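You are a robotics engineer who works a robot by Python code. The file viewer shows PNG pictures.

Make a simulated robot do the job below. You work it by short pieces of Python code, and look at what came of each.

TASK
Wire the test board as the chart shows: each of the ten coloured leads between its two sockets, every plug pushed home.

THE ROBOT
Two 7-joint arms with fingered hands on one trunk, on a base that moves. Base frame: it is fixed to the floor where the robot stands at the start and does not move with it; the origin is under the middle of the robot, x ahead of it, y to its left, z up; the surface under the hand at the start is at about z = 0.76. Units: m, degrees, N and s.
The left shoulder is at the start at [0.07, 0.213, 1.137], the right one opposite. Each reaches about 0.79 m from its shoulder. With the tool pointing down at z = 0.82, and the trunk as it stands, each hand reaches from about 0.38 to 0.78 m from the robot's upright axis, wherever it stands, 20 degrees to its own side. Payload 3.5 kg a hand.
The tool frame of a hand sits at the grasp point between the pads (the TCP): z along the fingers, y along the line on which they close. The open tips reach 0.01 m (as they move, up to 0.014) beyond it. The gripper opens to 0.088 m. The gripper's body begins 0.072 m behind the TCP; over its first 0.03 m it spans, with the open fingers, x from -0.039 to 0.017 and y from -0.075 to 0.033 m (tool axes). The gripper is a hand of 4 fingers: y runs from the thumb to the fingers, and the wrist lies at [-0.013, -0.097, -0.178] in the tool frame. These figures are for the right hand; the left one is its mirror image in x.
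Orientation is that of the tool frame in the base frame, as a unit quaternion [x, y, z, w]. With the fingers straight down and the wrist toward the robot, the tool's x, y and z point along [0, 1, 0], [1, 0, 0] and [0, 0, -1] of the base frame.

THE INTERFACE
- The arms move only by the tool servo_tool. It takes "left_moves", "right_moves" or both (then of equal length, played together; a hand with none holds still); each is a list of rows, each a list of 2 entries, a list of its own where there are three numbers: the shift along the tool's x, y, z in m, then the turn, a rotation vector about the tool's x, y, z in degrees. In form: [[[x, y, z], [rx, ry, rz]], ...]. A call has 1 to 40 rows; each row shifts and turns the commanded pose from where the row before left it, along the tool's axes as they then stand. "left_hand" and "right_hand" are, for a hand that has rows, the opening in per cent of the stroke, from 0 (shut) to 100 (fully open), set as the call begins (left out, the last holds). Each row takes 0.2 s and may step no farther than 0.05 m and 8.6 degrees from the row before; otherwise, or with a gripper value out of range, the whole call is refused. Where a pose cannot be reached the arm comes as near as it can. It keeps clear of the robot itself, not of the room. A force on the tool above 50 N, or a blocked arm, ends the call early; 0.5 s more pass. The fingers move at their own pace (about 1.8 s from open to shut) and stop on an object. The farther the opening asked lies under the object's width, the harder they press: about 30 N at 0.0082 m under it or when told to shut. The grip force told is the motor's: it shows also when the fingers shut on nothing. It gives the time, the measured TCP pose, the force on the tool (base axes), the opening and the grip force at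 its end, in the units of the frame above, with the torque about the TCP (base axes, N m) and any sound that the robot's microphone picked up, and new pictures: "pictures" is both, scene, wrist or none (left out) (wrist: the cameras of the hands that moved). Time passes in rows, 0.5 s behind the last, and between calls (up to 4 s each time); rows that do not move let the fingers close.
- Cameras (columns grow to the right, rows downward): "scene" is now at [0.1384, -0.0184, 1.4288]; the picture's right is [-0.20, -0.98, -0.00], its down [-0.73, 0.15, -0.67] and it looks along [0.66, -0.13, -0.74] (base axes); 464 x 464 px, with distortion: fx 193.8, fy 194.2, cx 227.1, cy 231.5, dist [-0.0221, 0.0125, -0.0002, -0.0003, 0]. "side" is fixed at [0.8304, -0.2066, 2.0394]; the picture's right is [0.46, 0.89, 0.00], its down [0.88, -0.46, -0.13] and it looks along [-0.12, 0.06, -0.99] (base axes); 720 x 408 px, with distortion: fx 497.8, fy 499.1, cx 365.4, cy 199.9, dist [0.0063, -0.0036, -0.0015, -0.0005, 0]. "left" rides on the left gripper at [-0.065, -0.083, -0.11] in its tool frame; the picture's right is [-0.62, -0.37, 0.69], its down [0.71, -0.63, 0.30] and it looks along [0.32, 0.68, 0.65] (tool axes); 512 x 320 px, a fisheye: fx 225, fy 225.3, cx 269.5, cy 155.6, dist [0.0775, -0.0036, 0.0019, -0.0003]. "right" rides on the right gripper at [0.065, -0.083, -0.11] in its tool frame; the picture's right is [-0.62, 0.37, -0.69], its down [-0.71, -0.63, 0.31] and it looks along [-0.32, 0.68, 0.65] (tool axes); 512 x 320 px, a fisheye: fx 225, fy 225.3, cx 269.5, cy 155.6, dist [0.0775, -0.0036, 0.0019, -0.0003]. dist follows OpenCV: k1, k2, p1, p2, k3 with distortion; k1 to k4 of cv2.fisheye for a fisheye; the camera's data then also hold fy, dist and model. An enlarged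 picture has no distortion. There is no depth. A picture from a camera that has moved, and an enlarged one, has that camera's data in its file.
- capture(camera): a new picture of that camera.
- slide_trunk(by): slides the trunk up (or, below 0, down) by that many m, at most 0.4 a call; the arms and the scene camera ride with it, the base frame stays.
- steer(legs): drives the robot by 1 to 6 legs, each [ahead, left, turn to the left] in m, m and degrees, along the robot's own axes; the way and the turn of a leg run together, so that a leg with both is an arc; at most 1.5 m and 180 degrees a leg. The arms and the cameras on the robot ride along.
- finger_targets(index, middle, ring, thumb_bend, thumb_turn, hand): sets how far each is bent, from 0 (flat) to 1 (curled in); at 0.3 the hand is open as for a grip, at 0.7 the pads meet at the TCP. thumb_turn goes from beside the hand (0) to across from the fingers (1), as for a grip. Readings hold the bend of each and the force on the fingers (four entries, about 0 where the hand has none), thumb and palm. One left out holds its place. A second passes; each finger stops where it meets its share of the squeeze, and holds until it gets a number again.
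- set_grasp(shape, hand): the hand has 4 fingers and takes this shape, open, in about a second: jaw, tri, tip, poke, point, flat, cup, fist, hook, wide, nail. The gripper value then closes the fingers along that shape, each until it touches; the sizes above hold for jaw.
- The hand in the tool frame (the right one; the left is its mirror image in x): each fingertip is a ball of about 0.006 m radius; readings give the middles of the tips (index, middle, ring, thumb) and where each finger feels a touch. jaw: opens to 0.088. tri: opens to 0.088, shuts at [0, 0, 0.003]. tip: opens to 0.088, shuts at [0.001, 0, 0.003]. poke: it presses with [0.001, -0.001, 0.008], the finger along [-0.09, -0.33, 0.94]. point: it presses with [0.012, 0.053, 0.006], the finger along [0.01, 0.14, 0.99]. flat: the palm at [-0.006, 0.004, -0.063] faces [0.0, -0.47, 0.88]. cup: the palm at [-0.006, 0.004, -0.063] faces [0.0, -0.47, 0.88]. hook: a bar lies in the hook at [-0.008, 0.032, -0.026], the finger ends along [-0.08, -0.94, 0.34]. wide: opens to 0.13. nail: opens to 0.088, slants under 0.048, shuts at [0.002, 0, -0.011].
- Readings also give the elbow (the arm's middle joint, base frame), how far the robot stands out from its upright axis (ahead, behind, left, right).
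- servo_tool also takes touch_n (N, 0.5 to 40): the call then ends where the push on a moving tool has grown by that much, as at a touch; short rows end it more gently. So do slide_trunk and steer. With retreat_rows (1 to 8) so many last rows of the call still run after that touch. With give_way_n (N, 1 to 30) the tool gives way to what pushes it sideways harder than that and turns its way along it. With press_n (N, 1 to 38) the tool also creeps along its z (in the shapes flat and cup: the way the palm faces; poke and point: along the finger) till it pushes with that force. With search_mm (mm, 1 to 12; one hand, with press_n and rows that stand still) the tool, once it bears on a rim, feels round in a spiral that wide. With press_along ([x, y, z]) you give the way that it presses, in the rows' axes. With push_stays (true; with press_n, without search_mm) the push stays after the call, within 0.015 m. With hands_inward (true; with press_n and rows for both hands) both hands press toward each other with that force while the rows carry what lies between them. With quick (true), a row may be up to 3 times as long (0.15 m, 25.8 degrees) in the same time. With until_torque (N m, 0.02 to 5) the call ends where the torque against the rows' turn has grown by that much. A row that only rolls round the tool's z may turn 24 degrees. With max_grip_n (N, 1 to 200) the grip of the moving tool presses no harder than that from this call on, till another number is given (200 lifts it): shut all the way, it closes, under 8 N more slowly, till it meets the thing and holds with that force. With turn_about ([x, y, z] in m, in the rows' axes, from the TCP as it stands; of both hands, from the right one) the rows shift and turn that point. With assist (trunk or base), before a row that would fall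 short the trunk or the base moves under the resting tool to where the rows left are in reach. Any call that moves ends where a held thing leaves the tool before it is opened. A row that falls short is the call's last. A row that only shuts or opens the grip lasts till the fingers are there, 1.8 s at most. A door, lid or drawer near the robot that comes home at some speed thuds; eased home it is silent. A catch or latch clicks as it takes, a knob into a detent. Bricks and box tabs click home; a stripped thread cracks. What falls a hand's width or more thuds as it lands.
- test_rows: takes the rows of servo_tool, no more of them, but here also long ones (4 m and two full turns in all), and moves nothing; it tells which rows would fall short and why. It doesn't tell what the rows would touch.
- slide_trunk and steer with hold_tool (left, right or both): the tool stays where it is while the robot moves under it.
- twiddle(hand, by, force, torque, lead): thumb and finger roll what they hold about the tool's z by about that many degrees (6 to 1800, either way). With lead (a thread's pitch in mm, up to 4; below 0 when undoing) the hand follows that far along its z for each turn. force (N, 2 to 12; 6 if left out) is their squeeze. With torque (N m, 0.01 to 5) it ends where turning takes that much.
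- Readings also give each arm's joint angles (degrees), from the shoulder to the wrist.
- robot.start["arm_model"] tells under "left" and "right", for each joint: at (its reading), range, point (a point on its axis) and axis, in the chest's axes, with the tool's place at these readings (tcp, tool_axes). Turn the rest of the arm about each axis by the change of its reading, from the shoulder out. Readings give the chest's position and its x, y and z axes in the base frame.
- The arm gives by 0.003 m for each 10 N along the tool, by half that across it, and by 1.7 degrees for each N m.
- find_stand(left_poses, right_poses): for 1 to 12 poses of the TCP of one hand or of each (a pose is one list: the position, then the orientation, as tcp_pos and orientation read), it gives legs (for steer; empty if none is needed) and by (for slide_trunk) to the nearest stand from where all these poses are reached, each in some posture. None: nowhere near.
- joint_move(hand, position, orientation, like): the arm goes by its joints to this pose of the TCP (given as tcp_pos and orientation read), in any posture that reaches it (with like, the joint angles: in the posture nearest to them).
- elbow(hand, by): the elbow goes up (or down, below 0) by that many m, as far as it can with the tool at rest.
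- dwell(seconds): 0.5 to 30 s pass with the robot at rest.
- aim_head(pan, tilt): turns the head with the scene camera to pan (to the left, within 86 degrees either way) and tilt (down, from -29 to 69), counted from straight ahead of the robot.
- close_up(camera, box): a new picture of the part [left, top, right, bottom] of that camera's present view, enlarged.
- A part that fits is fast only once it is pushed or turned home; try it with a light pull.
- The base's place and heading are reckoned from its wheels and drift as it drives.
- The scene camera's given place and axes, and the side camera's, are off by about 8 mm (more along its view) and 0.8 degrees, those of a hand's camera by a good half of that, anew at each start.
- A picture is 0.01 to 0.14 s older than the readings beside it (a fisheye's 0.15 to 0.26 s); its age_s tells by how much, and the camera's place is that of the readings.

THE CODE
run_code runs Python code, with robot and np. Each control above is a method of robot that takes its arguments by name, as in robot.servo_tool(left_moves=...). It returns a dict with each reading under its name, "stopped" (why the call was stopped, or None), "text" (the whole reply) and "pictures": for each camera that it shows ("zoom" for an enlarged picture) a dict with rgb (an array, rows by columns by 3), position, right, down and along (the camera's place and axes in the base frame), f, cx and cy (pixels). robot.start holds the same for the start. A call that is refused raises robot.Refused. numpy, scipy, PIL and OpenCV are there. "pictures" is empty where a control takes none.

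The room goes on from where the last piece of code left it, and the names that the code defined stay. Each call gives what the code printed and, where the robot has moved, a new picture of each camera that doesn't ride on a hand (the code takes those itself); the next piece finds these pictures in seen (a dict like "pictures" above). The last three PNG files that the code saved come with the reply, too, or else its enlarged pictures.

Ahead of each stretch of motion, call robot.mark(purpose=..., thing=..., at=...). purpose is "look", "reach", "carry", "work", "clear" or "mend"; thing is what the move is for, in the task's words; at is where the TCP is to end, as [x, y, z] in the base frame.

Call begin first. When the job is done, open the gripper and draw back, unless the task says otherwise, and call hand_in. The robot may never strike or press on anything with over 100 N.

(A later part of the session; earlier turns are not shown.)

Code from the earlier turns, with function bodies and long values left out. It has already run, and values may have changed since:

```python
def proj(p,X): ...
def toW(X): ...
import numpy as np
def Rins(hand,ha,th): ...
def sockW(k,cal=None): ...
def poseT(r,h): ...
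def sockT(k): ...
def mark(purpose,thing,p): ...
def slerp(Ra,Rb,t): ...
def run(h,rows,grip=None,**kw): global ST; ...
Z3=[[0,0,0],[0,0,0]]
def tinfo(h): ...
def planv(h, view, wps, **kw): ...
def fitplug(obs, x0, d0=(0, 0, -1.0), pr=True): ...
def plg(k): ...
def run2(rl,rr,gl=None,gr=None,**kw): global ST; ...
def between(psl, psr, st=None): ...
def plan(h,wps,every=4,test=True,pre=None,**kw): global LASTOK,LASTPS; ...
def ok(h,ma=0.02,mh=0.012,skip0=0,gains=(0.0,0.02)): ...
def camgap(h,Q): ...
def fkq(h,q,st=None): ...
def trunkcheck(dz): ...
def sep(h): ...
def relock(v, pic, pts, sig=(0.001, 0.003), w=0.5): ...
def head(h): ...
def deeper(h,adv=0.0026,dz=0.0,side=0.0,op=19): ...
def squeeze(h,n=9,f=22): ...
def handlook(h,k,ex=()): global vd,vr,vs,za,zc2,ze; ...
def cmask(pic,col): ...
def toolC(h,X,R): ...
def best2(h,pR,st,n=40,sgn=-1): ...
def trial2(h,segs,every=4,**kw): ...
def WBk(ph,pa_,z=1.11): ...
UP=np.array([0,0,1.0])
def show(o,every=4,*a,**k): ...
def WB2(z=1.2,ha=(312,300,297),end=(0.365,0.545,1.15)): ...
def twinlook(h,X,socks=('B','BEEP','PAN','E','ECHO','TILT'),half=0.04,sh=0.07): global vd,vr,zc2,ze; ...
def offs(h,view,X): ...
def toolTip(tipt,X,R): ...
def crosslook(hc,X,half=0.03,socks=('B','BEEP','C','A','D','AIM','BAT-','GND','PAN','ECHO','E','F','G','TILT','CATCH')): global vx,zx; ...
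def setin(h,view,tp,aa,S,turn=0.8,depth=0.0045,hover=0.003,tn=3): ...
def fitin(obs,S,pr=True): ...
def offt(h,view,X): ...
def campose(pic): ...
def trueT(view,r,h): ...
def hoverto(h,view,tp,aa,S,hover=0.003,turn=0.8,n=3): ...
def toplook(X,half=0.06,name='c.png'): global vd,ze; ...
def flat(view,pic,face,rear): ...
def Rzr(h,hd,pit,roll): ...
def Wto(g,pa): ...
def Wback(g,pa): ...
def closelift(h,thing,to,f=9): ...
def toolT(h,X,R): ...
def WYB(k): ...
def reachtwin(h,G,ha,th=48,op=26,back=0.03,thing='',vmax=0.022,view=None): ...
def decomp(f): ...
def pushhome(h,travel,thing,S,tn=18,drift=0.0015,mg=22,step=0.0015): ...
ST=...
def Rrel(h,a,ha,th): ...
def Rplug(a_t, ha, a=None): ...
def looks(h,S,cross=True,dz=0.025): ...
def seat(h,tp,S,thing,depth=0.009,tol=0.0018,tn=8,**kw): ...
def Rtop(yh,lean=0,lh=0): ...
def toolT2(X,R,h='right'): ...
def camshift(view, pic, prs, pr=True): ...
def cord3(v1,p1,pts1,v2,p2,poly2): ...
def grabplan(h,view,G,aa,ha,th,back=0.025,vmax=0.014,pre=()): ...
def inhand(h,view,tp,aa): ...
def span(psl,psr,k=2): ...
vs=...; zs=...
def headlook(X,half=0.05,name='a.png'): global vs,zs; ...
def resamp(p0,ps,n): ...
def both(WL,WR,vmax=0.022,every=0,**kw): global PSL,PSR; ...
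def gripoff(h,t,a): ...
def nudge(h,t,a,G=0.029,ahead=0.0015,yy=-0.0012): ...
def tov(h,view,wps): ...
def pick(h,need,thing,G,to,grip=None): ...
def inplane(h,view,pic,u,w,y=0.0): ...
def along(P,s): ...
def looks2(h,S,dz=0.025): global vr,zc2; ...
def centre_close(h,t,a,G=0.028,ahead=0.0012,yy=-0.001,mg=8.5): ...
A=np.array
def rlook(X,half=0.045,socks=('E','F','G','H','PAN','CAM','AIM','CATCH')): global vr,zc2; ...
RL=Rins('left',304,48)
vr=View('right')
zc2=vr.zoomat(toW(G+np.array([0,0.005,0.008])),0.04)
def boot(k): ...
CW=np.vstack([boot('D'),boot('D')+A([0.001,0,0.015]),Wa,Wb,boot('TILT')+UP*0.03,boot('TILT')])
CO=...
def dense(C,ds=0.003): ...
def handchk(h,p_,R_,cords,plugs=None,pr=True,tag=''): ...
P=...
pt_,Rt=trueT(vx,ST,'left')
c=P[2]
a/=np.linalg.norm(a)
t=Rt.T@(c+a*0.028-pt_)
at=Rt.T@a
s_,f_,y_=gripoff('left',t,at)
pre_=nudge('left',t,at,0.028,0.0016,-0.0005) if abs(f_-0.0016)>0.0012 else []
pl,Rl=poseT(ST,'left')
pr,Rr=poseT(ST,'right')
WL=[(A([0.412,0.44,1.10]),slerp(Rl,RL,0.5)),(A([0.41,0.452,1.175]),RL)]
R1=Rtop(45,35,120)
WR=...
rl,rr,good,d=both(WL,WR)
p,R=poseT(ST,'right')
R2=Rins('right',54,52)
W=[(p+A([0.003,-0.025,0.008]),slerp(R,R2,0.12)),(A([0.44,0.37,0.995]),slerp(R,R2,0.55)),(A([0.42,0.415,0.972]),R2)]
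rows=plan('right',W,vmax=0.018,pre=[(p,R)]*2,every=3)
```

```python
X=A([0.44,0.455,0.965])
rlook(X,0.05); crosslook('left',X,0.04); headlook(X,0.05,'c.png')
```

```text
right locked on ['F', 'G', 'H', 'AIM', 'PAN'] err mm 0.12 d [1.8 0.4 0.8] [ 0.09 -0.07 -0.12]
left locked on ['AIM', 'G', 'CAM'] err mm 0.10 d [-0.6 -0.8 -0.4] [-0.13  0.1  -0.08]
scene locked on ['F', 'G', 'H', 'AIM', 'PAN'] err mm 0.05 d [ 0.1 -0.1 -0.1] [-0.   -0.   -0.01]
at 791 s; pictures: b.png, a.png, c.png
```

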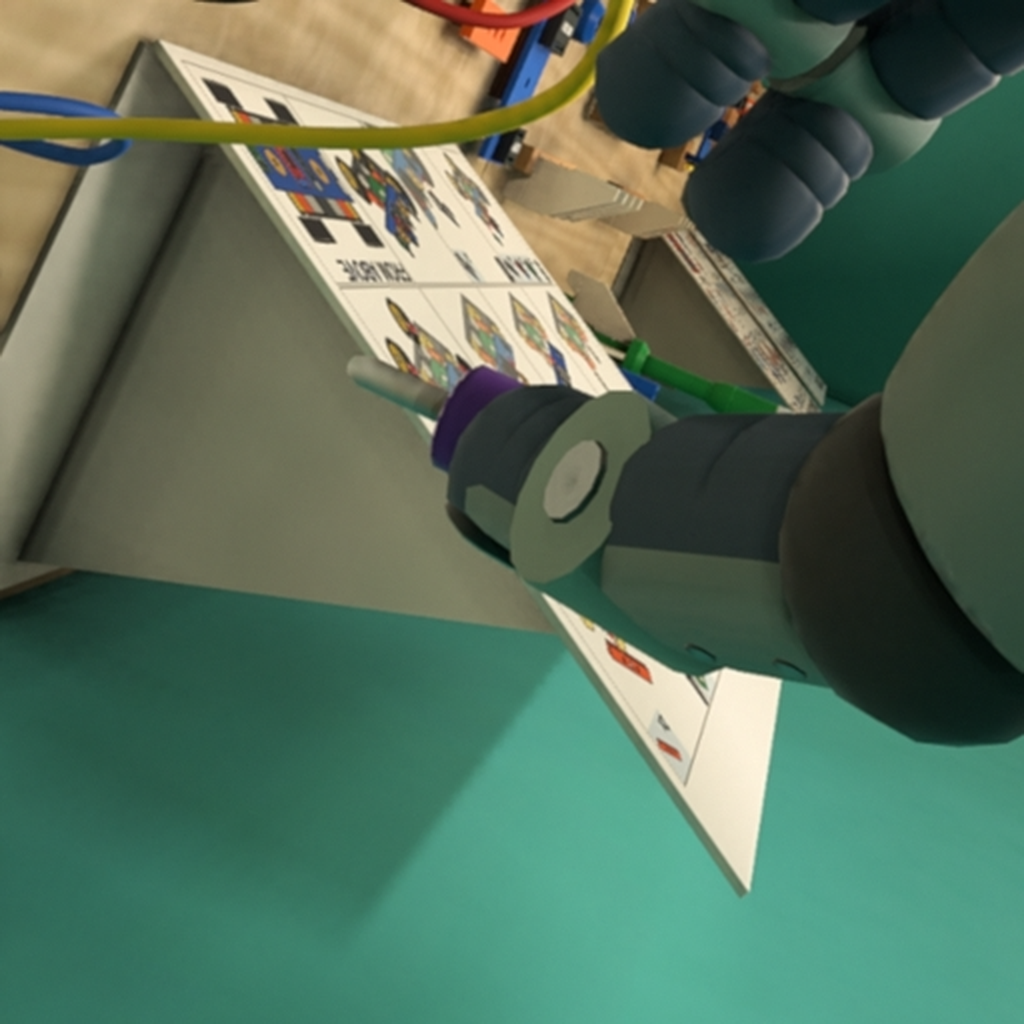

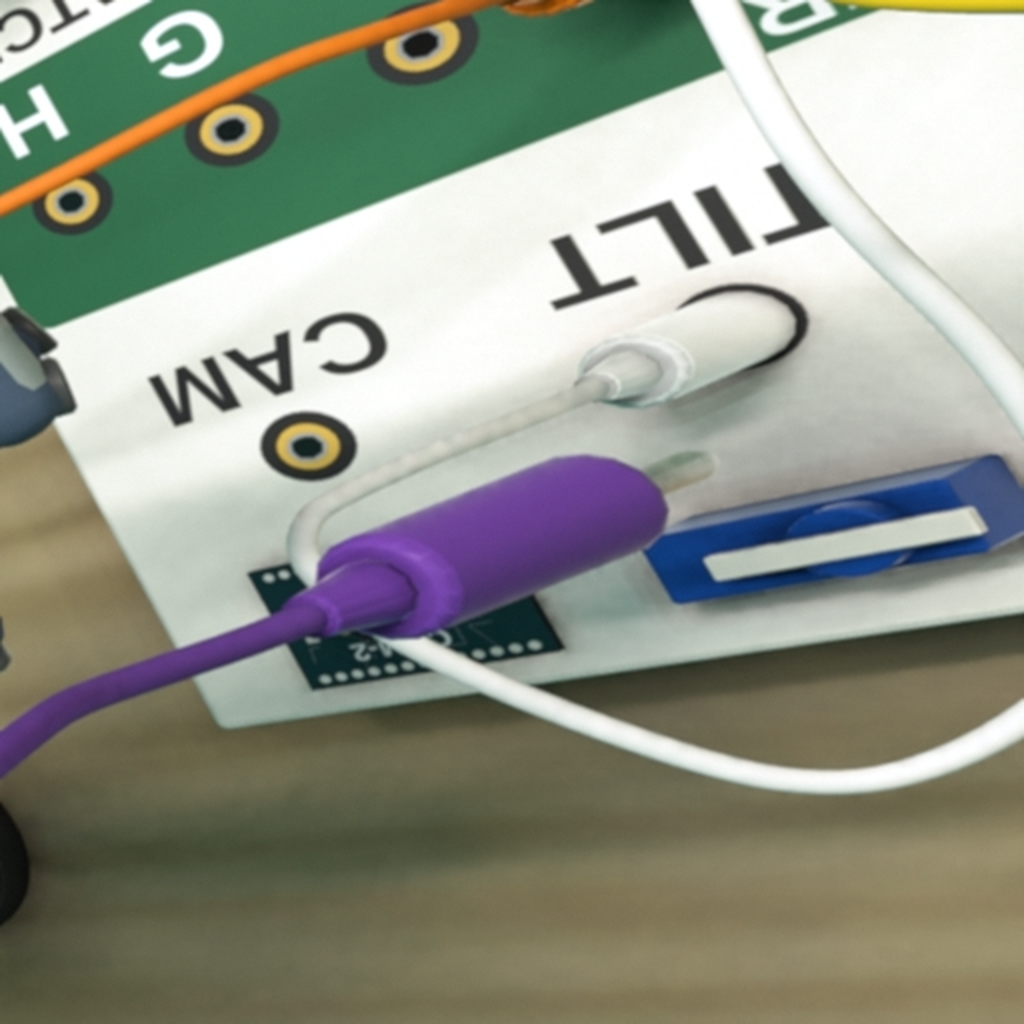

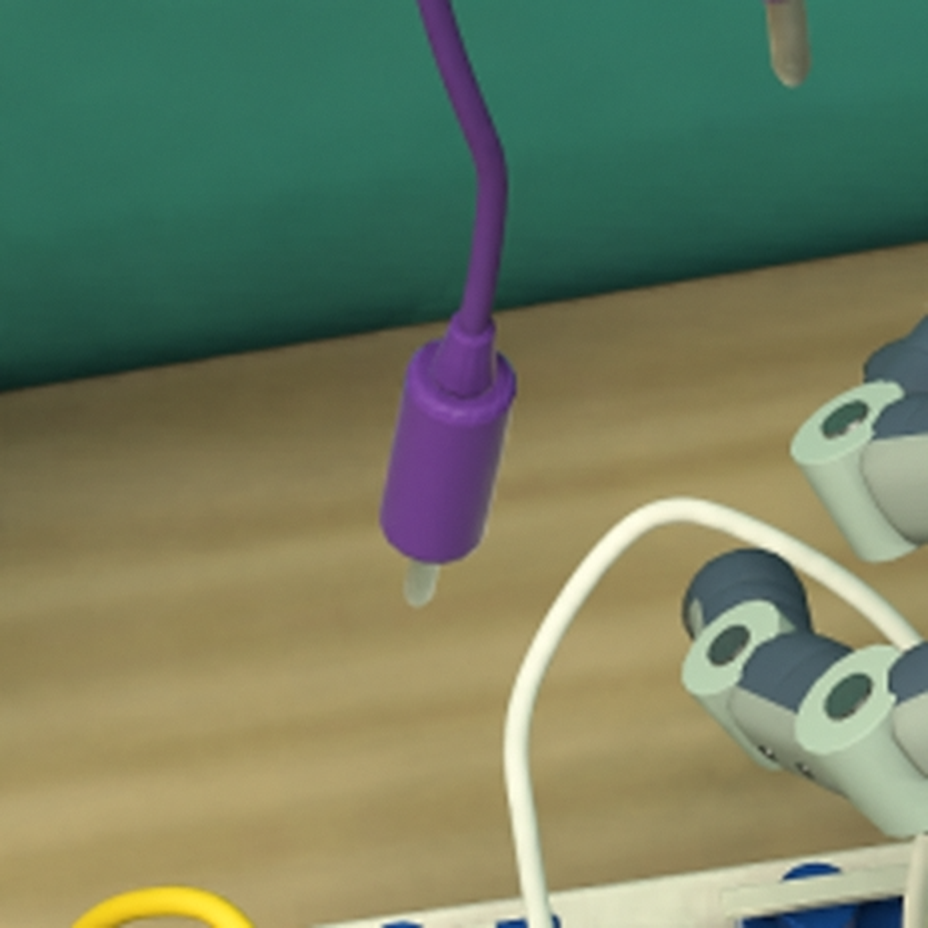

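```python
tp,aa=fitplug([(vr,zc2,'tip',348,366),(vr,zc2,'face',460,413),(vx,zx,'tip',714,462),(vx,zx,'rear',388,587),(vx,zx,'boot',312,613),(vs,zs,'tip',417,604),(vs,zs,'boot',475,325)],A([0.44,0.46,0.94]))
G=tp-aa*0.028
Rg,n=Rrel('right',aa,54,49)
rows=planv('right',vr,[toolT('right',G-n*0.018+UP*0.001,Rg),toolT('right',G+n*0.0027,Rg)],every=0,vmax=0.013)
if ok('right') and between([],LASTPS)>0.02:
    mark('reach','purple plug',G)
    run('right',rows+[Z3]*2)
    print(ST['stopped'])
    rlook(G,0.04); crosslook('left',G,0.035)
```

```text
plug tip [0.4411 0.4627 0.9417] dir [-0.007  0.163 -0.987] tilt 9.4 heading 92 max res mm 0.84
gain 0.0 arm 0.127 chart @5 hand 0.118 plugs @3 maxerr 0.000 end q [ 108   19    7   73  -73  -39 -127]
gain 0.02 arm 0.132 chart @5 hand 0.118 plugs @3 maxerr 0.000 end q [ 108   26   19   78  -55  -47 -138]
6 rows: every row is in reach
arms apart 0.113 @5
right stop: None T [0.4411 0.4565 0.9698] F [ 0.1647 -0.6877  0.    ] w 0.0241 grip 0.0 q [ 109   20    8   76  -70  -40 -130] el [0.25 0.22 1.24] zc 1.1763
    {'left_mean force': [-0.16, -0.04, 0.18], 'right_mean force': [0.08, 0.3, 0.7], "right joints allow a turn about the tool's z of": [160.0, -60.0]}
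None
right no sockets
left locked on ['AIM', 'G', 'CAM'] err mm 0.16 d [-0.4 -0.9 -0.4] [-0.13  0.08 -0.04]
at 792 s; pictures: scene, side, b.png, a.png
```

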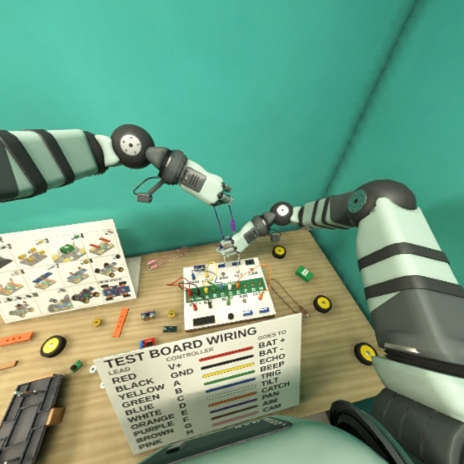

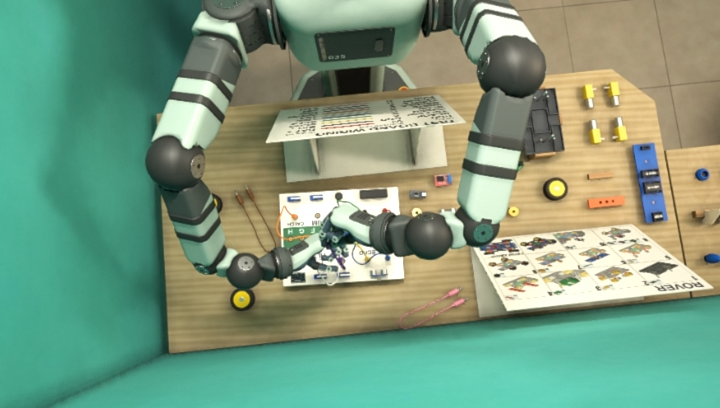

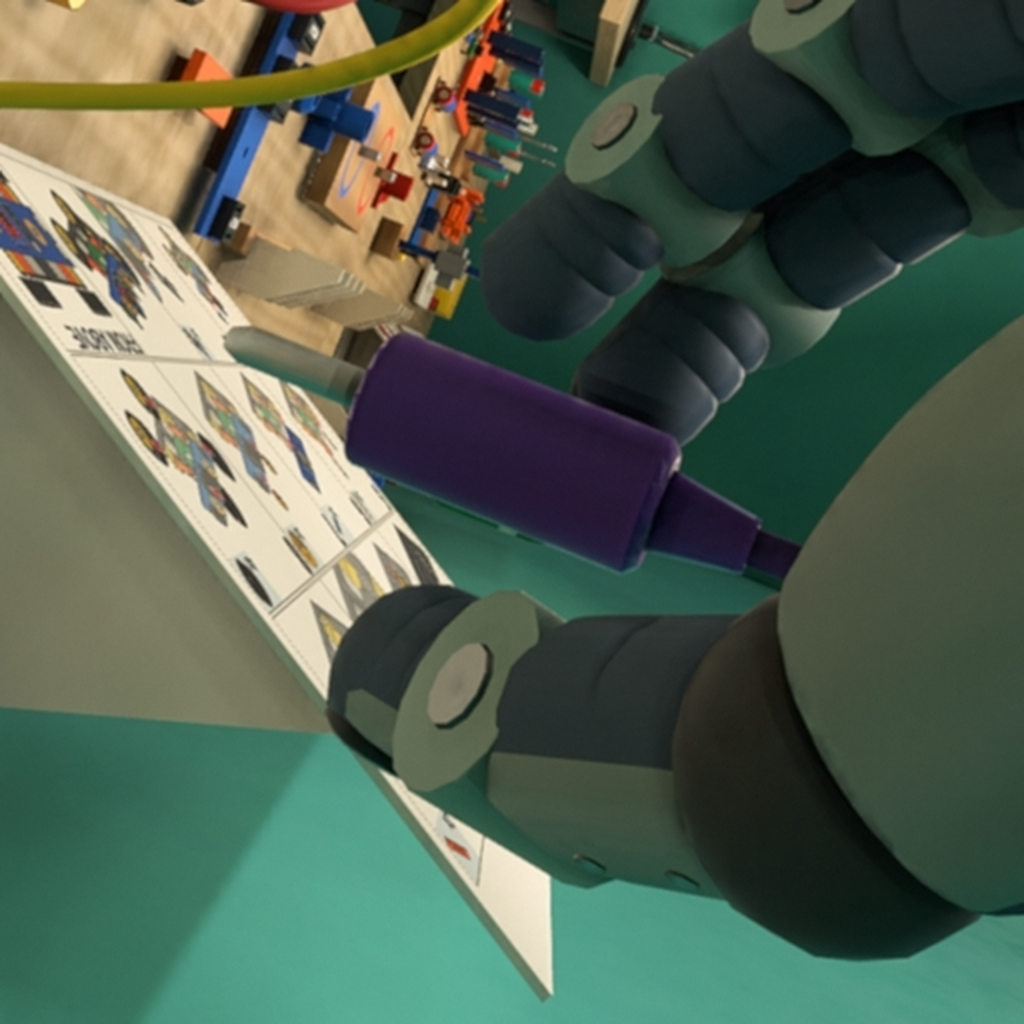

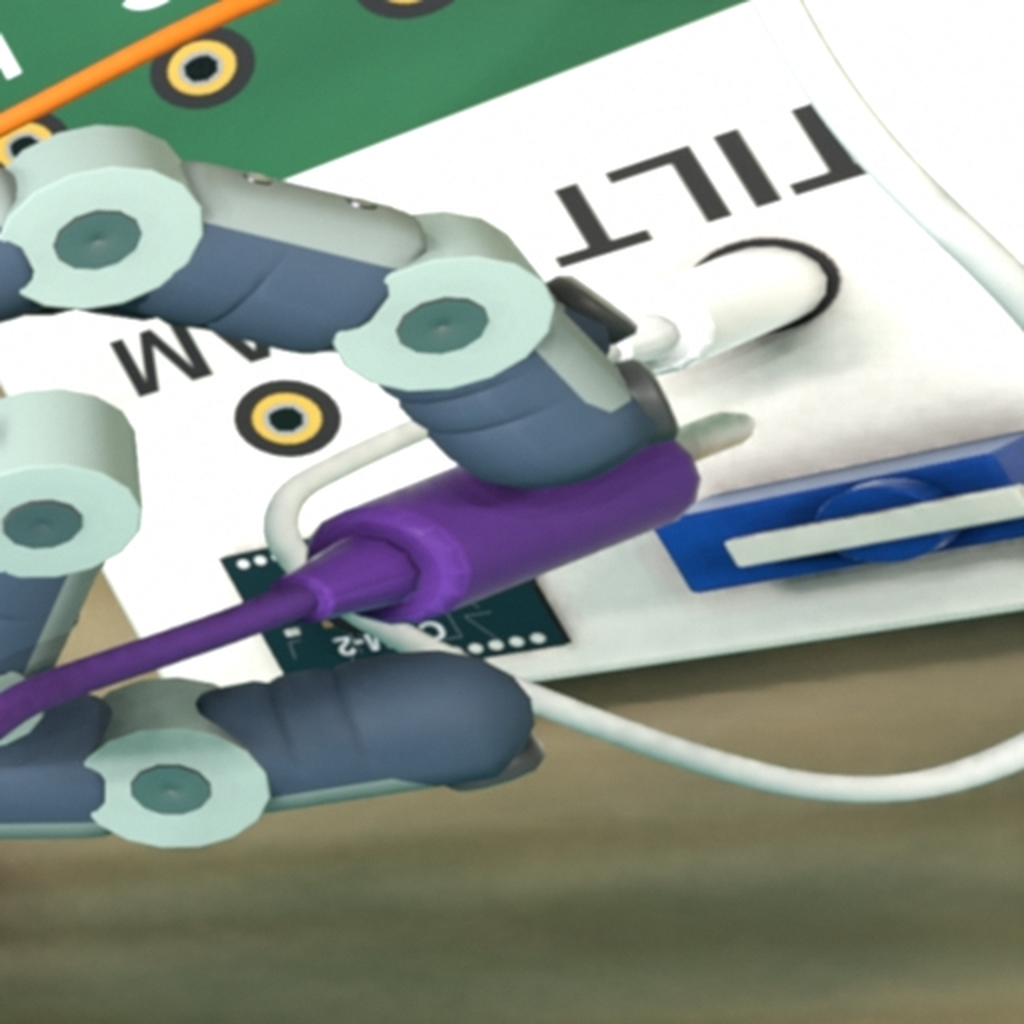

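```python
print(vr.d)
vr.d=np.r_[A([1.6,0.6,0.9])*1e-3,np.radians([0.1,-0.03,-0.11])]
tp,aa=fitplug([(vr,zc2,'tip',226,338),(vr,zc2,'face',377,398),(vr,zc2,'rear',652,506),(vr,zc2,'boot',752,548),(vx,zx,'tip',751,422),(vx,zx,'rear',389,563),(vx,zx,'boot',308,594)],A([0.44,0.46,0.94]))
t,a,Rt=inhand('right',vr,tp,aa)
s_,f_,y_=gripoff('right',t,a)
```

```text
[0. 0. 0. 0. 0. 0.]
plug tip [0.4408 0.4644 0.9429] dir [ 0.005  0.155 -0.988] tilt 8.9 heading 88 max res mm 0.80
in tool [0.0219 0.0025 0.0202] [ 0.7539 -0.0098  0.657 ] th 48.9
along 28.1 mm; tripod is ahead of the axis by 1.7, toward the fingers by -3.1
at 792 s; pictures: none, as the robot has not moved
```

```python
run('right',nudge('right',t,a,0.028,0.003,0.0)+[Z3])
run('right',[Z3]*7,0,max_grip_n=8.5); tinfo('right')
rlook(G,0.04); crosslook('left',G,0.035)
```

```text
along 28.1 mm; tripod is ahead of the axis by 1.7, toward the fingers by -3.1
right stop: None T [0.4397 0.4589 0.9707] F [ 0.3507 -0.614   0.1   ] w 0.0241 grip 0.0 q [ 110   20    8   76  -69  -39 -131] el [0.25 0.22 1.24] zc 1.1763
    {"right joints allow a turn about the tool's z of": [160.0, -60.0]}
right stop: None T [0.4397 0.4589 0.9707] F [-0.5791 -0.9822 -0.3   ] w 0.0035 grip 5.6 q [ 110   20    8   76  -69  -39 -131] el [0.25 0.22 1.24] zc 1.1763
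    {'left_mean force': [-0.12, 0.19, -0.09], 'right_mean force': [0.11, -0.06, 0.12], 'right_touch': [[0.0073, 0.0067, 0.0041], [-0.0054, 0.0039, 0.0003], None, [0.0018, -0.0049, 0.0019]], "right joints allow a turn about the tool's z of": [160.0, -60.0]}
  pinch [0.4417 0.4616 0.9685] ff [4.6, 2.3, 0.0, 0.0, 6.1, 0.0] tips [0.0071, 0.0098, 0.0041] [0.0004, -0.0092, 0.0018] touch [[0.0073, 0.0067, 0.0041], [-0.0054, 0.0039, 0.0003], None, [0.0018, -0.0049, 0.0019]] depth [0.0077, -0.0047, None, 0.003]
right no sockets
left locked on ['AIM', 'G'] err mm 0.16 d [-0.5 -0.6  0. ] [-0.13  0.11 -0.03]
at 796 s; pictures: scene, side, b.png, a.png
```

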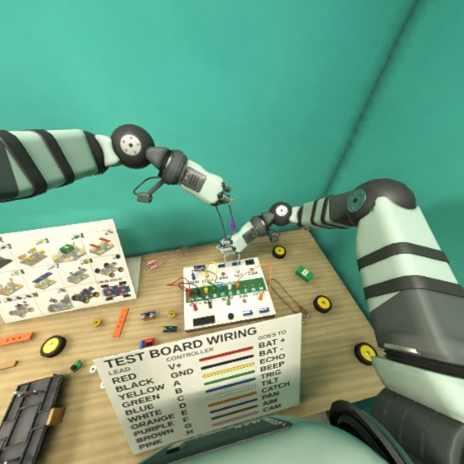

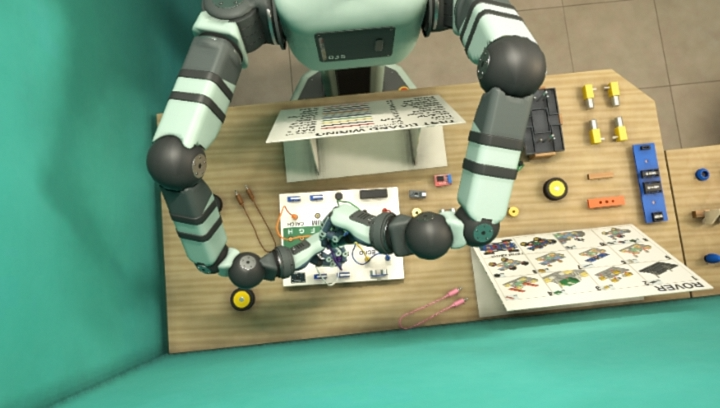

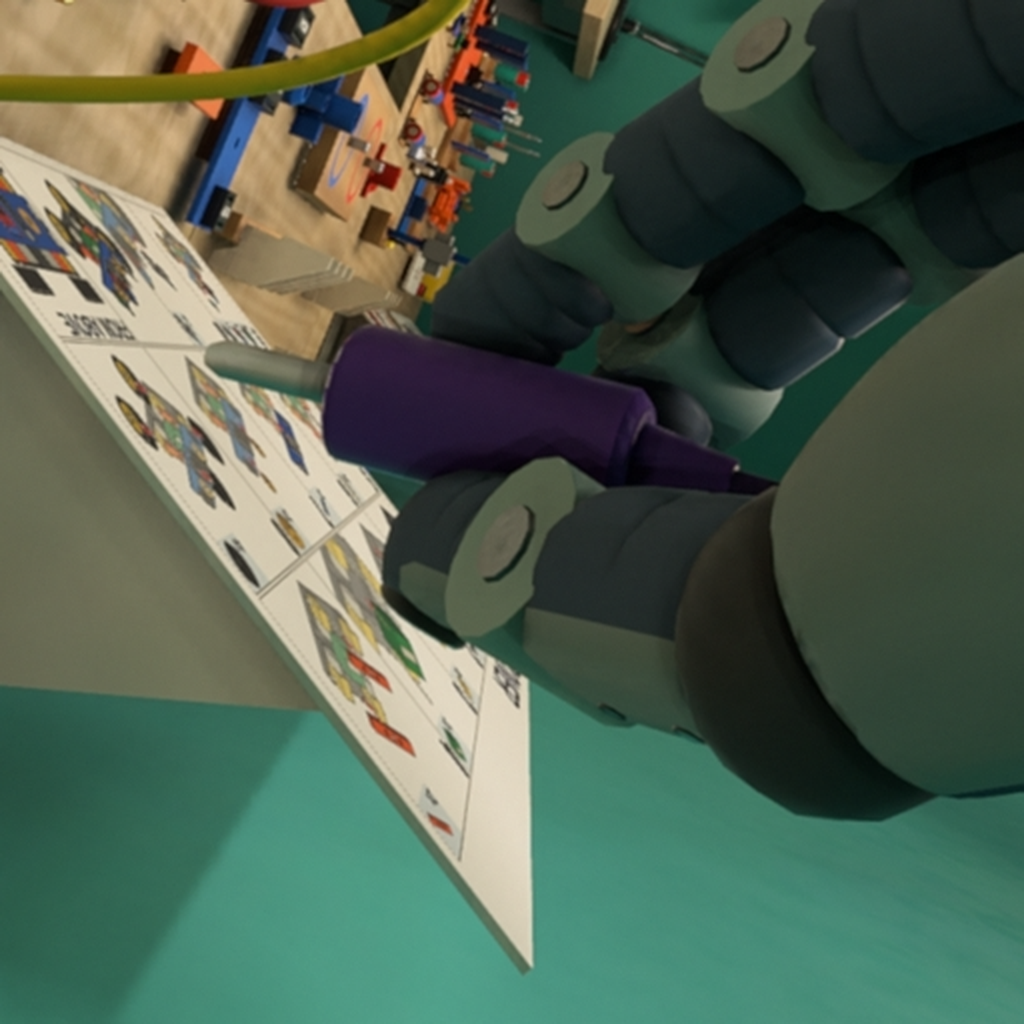

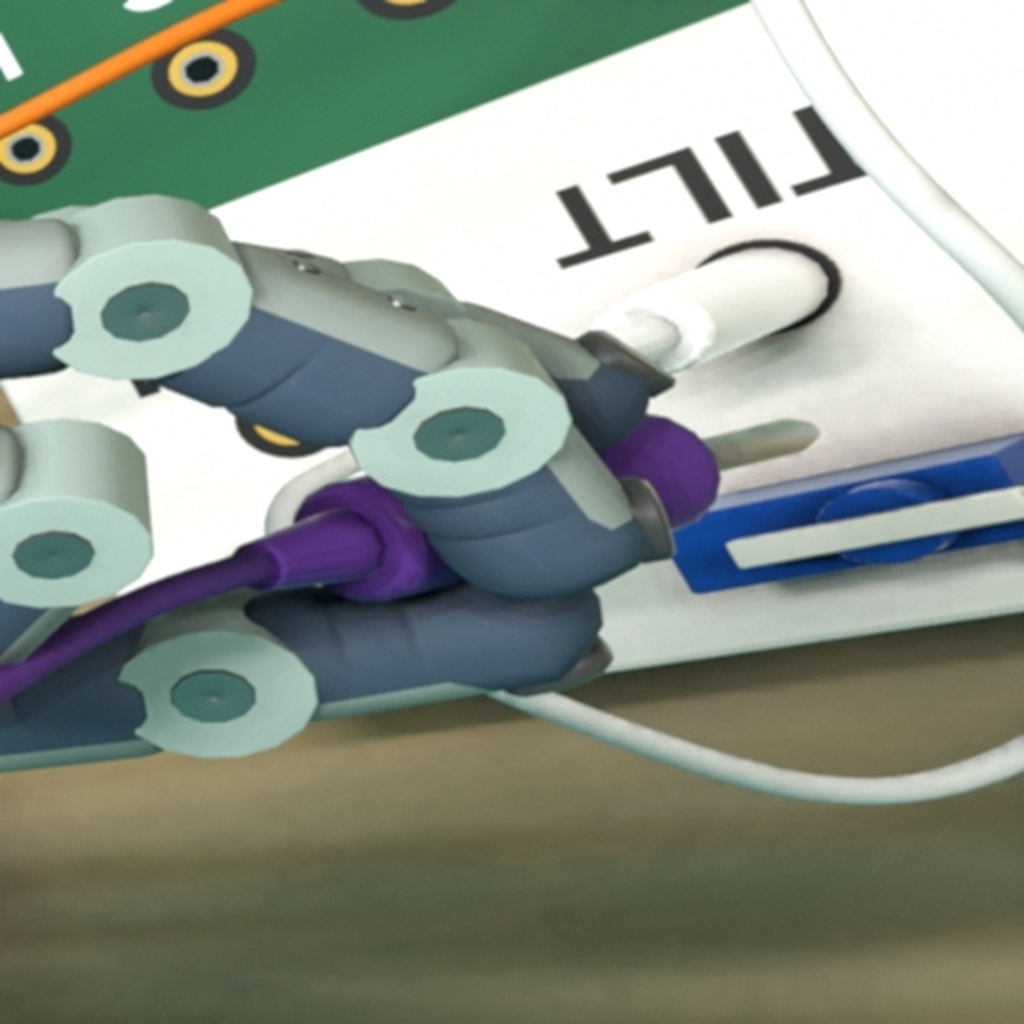

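```python
vr.d=np.r_[A([1.6,0.6,0.9])*1e-3,np.radians([0.1,-0.03,-0.11])]
tp,aa=fitplug([(vr,zc2,'tip',205,355),(vr,zc2,'face',350,392),(vr,zc2,'rear',628,460),(vx,zx,'tip',818,430),(vx,zx,'rear',360,540),(vx,zx,'boot',258,566)],A([0.44,0.46,0.94]))
tR,aR,Rt=inhand('right',vr,tp,aa); gripoff('right',tR,aR)
S=sockT('PAN'); print(S)
for ha in (45,52,60):
    Rp=Rplug(aR,ha)
    for X_ in ([0.423,0.425,0.87],[0.424,0.427,0.835],[0.43,0.436,0.812],S+UP*0.008,S-UP*0.015):
        p_,R_=toolTip(tR,A(X_),Rp); handchk('right',p_,R_,{'W':CW,'O':CO},tag='%d %s'%(ha,np.round(X_,3)))
```

```text
plug tip [0.4429 0.4672 0.9413] dir [ 0.124  0.307 -0.944] tilt 19.4 heading 68 max res mm 0.71
in tool [ 0.0215 -0.0012  0.02  ] [ 0.6096 -0.0118  0.7926] th 37.6
along 26.9 mm; tripod is ahead of the axis by 7.0, toward the fingers by 0.6
[0.4419 0.4569 0.7975]
45 [0.423 0.425 0.87 ] 
45 [0.424 0.427 0.835] W -1 at [0.426 0.448 0.867] (tool [-0.011  0.013  0.005]) len 9
45 [0.43  0.436 0.812] W -7 at [0.406 0.449 0.868] (tool [-0.005  0.025 -0.029]) len 48
45 [0.442 0.457 0.806] W -6 at [0.449 0.399 0.884] (tool [ 0.002 -0.047 -0.064]) len 36
45 [0.442 0.457 0.783] TILT 13 | W -9 at [0.441 0.4   0.861] (tool [ 0.005 -0.04  -0.068]) len 87
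52 [0.423 0.425 0.87 ] 
52 [0.424 0.427 0.835] W -1 at [0.423 0.449 0.867] (tool [-0.011  0.013  0.004]) len 9
52 [0.43  0.436 0.812] W -8 at [0.446 0.397 0.872] (tool [ 0.001 -0.037 -0.04 ]) len 51
52 [0.442 0.457 0.806] W -9 at [0.45  0.399 0.886] (tool [ 0.003 -0.043 -0.069]) len 51
52 [0.442 0.457 0.783] W -11 at [0.452 0.4   0.895] (tool [-0.018 -0.043 -0.092]) len 66
60 [0.423 0.425 0.87 ] 
60 [0.424 0.427 0.835] W -1 at [0.423 0.449 0.867] (tool [-0.013  0.011  0.006]) len 6
60 [0.43  0.436 0.812] W -8 at [0.446 0.398 0.875] (tool [ 0.002 -0.034 -0.045]) len 48 | O 4 at [0.377 0.399 0.881] (tool [ 0.026  0.026 -0.07 ]) len 0
60 [0.442 0.457 0.806] W -6 at [0.403 0.448 0.867] (tool [ 0.006  0.029 -0.045]) len 60
60 [0.442 0.457 0.783] W -15 at [0.448 0.399 0.881] (tool [-0.001 -0.035 -0.087]) len 57
at 796 s; pictures: none, as the robot has not moved
```

```python
Rp=Rplug(aR,50)
WR=tov('right',vr,[toolTip(tR,A([0.428,0.437,0.915]),slerp(Rt,Rp,0.75)),toolTip(tR,A([0.423,0.425,0.87]),Rp),toolTip(tR,A([0.424,0.427,0.832]),Rp),toolTip(tR,A([0.431,0.439,0.811]),Rp),toolTip(tR,S+UP*0.008,Rp)])
WL=[(A([0.42,0.47,1.12]),RL),(A([0.427,0.474,1.04]),RL)]
rl,rr,good,d=both(WL,WR,vmax=0.015)
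print(good,d,len(rl))
```

```text
gain 0.0 arm 0.154 chart @11 hand 0.164 wallB @11 maxerr 0.000 end q [ 124   -2    8   78  -65  -30 -114]
gain 0.02 arm 0.151 chart @11 hand 0.164 wallB @11 maxerr 0.000 end q [ 122   11   28   84  -38  -39 -129]
12 rows: every row is in reach
gain 0.0 arm 0.090 chart @14 hand 0.012 plugs @12 maxerr 0.000 end q [  96   11    5   64  -56  -37 -127]
gain 0.02 arm 0.097 chart @14 hand 0.012 plugs @12 maxerr 0.000 end q [  97   16   16   69  -41  -43 -138]
15 rows: every row is in reach
NOT RUN: margins too small or out of reach
arms apart 0.089 @14
hand distance [0.207 0.202 0.203 0.209 0.215 0.22  0.215 0.206]
False 0.08942125716231017 15
at 796 s; pictures: scene, side
```

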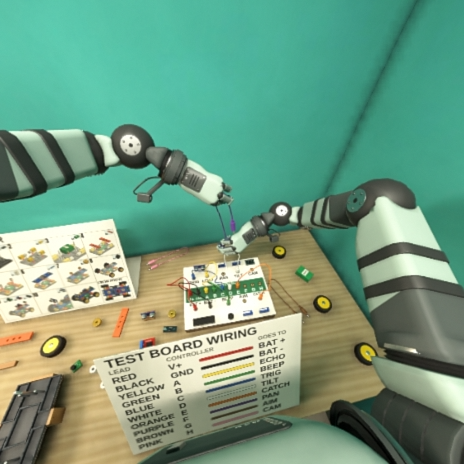

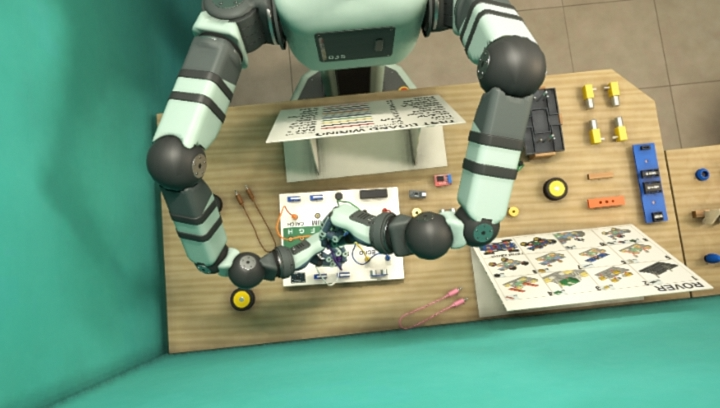

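```python
WL=[(A([0.418,0.467,1.125]),RL),(A([0.424,0.472,1.07]),RL),(A([0.426,0.474,1.035]),RL),(A([0.427,0.474,1.023]),RL)]
rl,rr,good,d=both(WL,WR,vmax=0.015,mh=0.008)
if good:
    mark('carry','purple plug to PAN',WR[-1][0])
    run2(rl+[Z3]*2,rr+[Z3]*2)
    print(ST['stopped']); tinfo('right')
    looks('right',S)
```

```text
gain 0.0 arm 0.150 chart @12 hand 0.164 wallB @12 maxerr 0.000 end q [ 122   -2    7   78  -65  -28 -116]
gain 0.02 arm 0.147 chart @12 hand 0.164 wallB @12 maxerr 0.000 end q [ 120   11   28   84  -37  -39 -132]
13 rows: every row is in reach
gain 0.0 arm 0.090 chart @14 hand 0.012 plugs @12 maxerr 0.000 end q [  96   11    5   64  -56  -37 -127]
gain 0.02 arm 0.097 chart @14 hand 0.012 plugs @12 maxerr 0.000 end q [  97   16   16   69  -41  -43 -138]
15 rows: every row is in reach
arms apart 0.078 @14
hand distance [0.207 0.199 0.197 0.201 0.205 0.207 0.199 0.189]
left stop: None T [0.4257 0.4769 1.0209] F [-0.8    -0.4243 -0.4   ] w 0.0 grip 6.9 q [ 123   -3    6   80  -65  -27 -117] el [0.25 0.73 1.31] zc 1.1763
    {'left_mean force': [0.42, -0.01, -0.2], 'right_mean force': [0.05, 0.39, 0.22], 'right_touch': [[0.0064, 0.0071, 0.0037], [-0.0052, 0.0032, 0.0], None, [0.0014, -0.0046, 0.0008]], "left joints allow a turn about the tool's z of": [40.0, -130.0], "right joints allow a turn about the tool's z of": [200.0, -60.0]}
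right stop: None T [0.441  0.4581 0.8356] F [-0.3738 -0.6858  0.2   ] w 0.0035 grip 5.5 q [  98   10    4   66  -56  -36 -128] el [0.27 0.27 1.19] zc 1.1763
    {'left_mean force': [0.42, -0.01, -0.2], 'right_mean force': [0.05, 0.39, 0.22], 'right_touch': [[0.0064, 0.0071, 0.0037], [-0.0052, 0.0032, 0.0], None, [0.0014, -0.0046, 0.0008]], "left joints allow a turn about the tool's z of": [40.0, -130.0], "right joints allow a turn about the tool's z of": [200.0, -60.0]}
None
  pinch [0.4428 0.4597 0.8324] ff [4.4, 1.8, 0.0, 0.0, 5.4, 0.0] tips [0.0071, 0.0098, 0.0041] [0.0004, -0.0092, 0.0018] touch [[0.0064, 0.0071, 0.0037], [-0.0052, 0.0032, 0.0], None, [0.0014, -0.0046, 0.0008]] depth [0.0068, -0.0032, None, 0.0015]
right no sockets
side locked on ['AIM'] err mm 0.00 d [ 0. -0. -0.] [-0. -0.  0.]
left locked on ['AIM'] err mm 0.00 d [-0.  0. -0.] [ 0.01  0.   -0.  ]
at 799 s; pictures: scene, side, b.png, c.png, a.png
```

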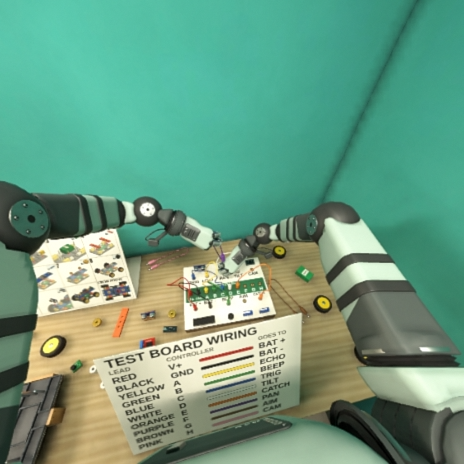

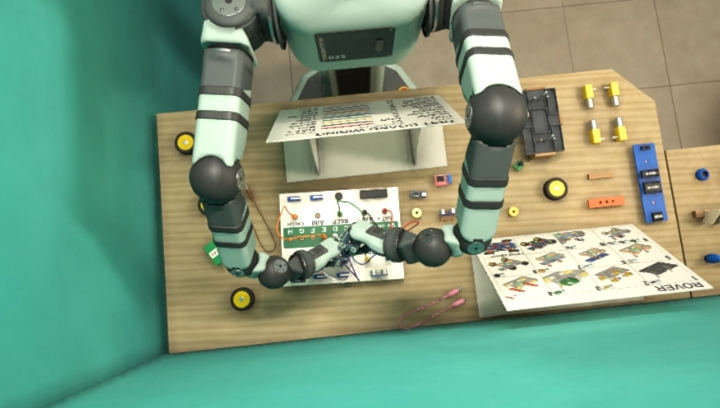

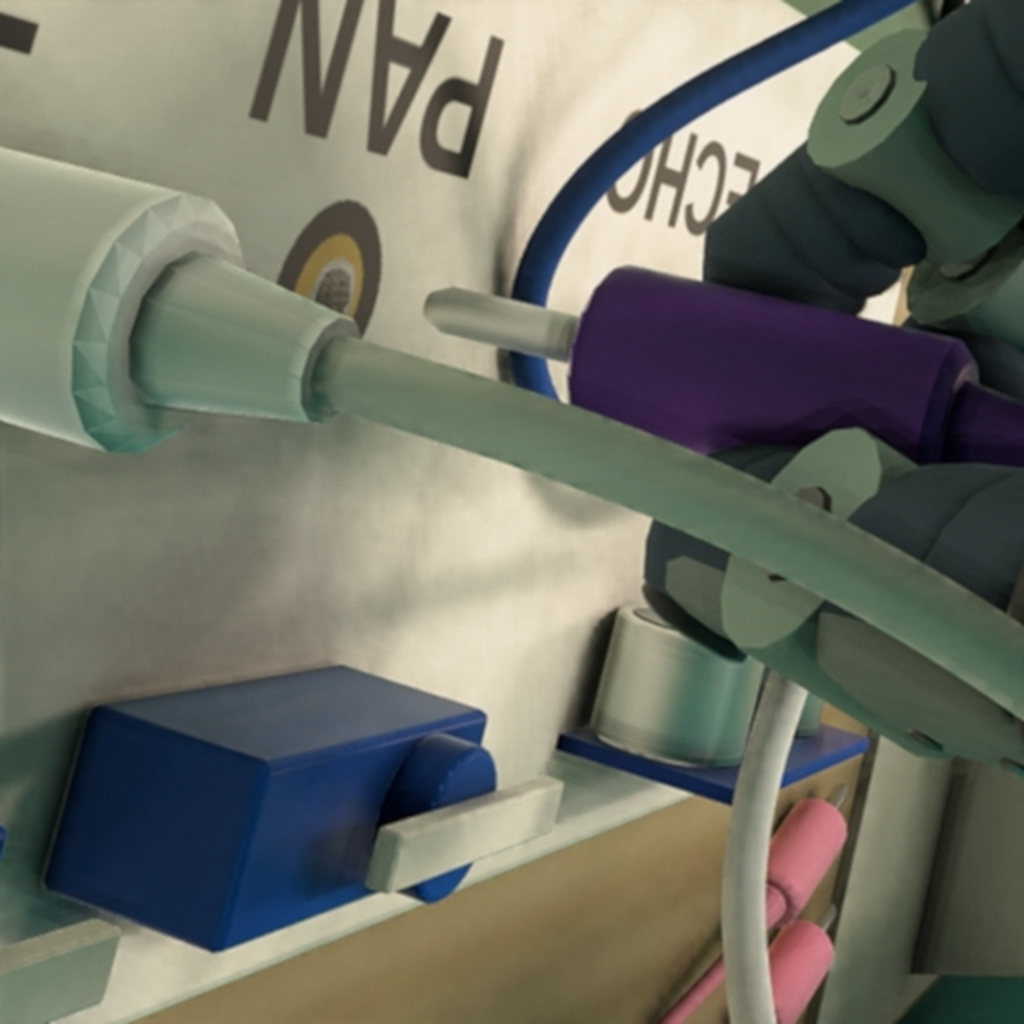

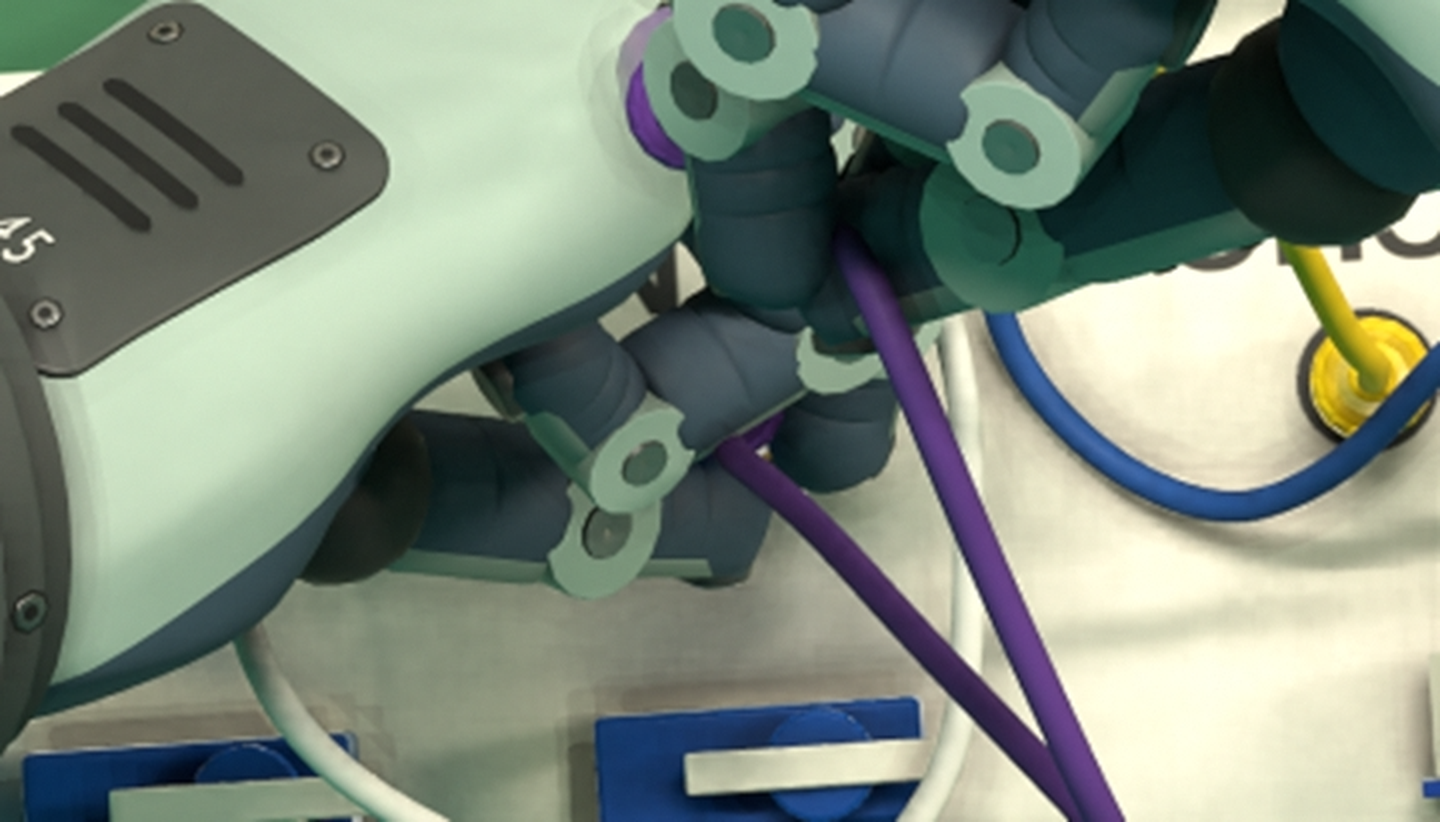

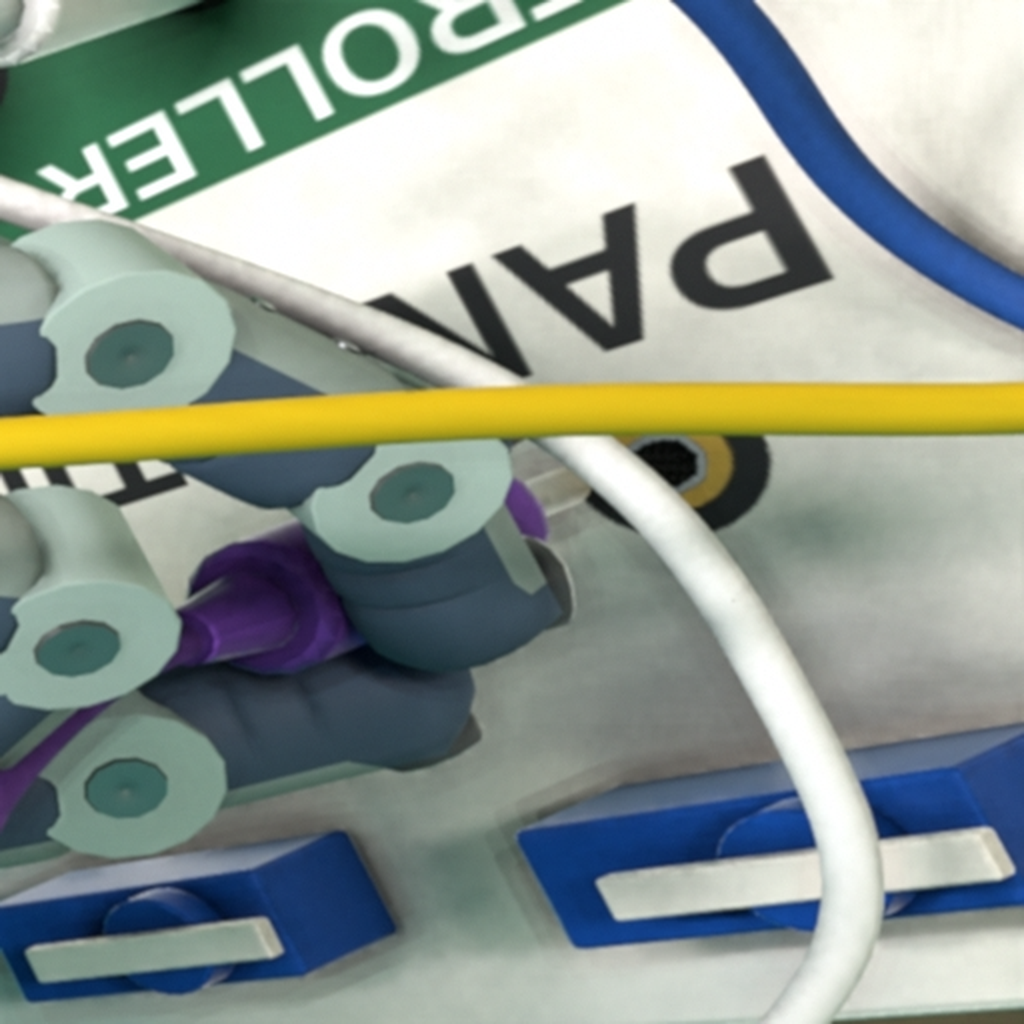

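```python
vr.d=np.r_[A([1.6,0.6,0.9])*1e-3,np.radians([0.1,-0.03,-0.11])]
print(np.ravel(proj(vr.fix(zc2),sockW('PAN')))*2+0.5, np.ravel(proj(vx.fix(zx),sockW('PAN')))*2+0.5)
print('TILT rear/boot', [np.ravel(proj(vr.fix(zc2),toW(sockT('TILT')+UP*z)))*2+0.5 for z in (0.025,0.0335)])
relock(vr,zc2,{'PAN':(327,287)}); relock(vx,zx,{'PAN':(668,463)})
tp,aa=fitplug([(vr,zc2,'tip',424,304),(vr,zc2,'face',600,344),(vr,zc2,'rear',945,424),(vx,zx,'rear',272,606)],S+UP*0.008)
print((tp-S)*1000)
t_,a_,_=inhand('right',vr,tp,aa); print('before',tR,aR)
```

```text
[327.9602 294.1966] [657.1741 458.5535]
TILT rear/boot [array([167.1811, 323.885 ]), array([326.06  , 367.6482])]
relock right [1.8 0.1 1.3] [ 0.08 -0.1  -0.09] {'PAN': [0.3, 0.1]}
relock left [-1.  -0.9 -1.2] [-0.01 -0.05 -0.05] {'PAN': [-1.2, -0.3]}
plug tip [0.441  0.454  0.8072] dir [ 0.021 -0.109 -0.994] tilt 6.4 heading -79 max res mm 0.11
[-0.8428 -2.8857  9.6338]
in tool [ 0.0218 -0.0008  0.0203] [ 0.6585 -0.0971  0.7463] th 41.7
before [ 0.0215 -0.0012  0.02  ] [ 0.6096 -0.0118  0.7926]
at 799 s; pictures: none, as the robot has not moved
```

```python
pt_,Rt=trueT(vr,ST,'right')
tq=pt_+Rt@tR; aq=Rt@aR
print('by earlier in-hand pose',(tq-S)*1000,aq)
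for nm,s in (('tip',0),('face',0.0135),('rear',0.0385),('boot',0.047)):
    print(nm,np.round(np.ravel(proj(vr.fix(zc2),toW(tq-aq*s)))*2+0.5),np.round(np.ravel(proj(vx.fix(zx),toW(tq-aq*s)))*2+0.5),'| new fit',np.round(np.ravel(proj(vx.fix(zx),toW(tp-aa*s)))*2+0.5))
crosslook('left',S+UP*0.028,0.022,socks=('PAN','AIM','F','G','H','CAM')); headlook(S+UP*0.03,0.04,'c.png')
```

```text
by earlier in-hand pose [-0.4759 -3.1094 10.0446] [ 0.0007 -0.002  -1.    ]
tip [426. 310.] [544. 503.] | new fit [548. 497.]
face [595. 354.] [435. 549.] | new fit [455. 534.]
rear [934. 443.] [224. 636.] | new fit [272. 607.]
boot [1058.  475.] [150. 667.] | new fit [207. 633.]
left locked on ['AIM'] err mm 0.00 d [-0.  0. -0.] [ 0.01  0.   -0.  ]
scene locked on ['F', 'G', 'H', 'AIM'] err mm 0.04 d [ 0.  -0.1 -0.1] [-0.  0. -0.]
at 799 s; pictures: a.png, c.png
```

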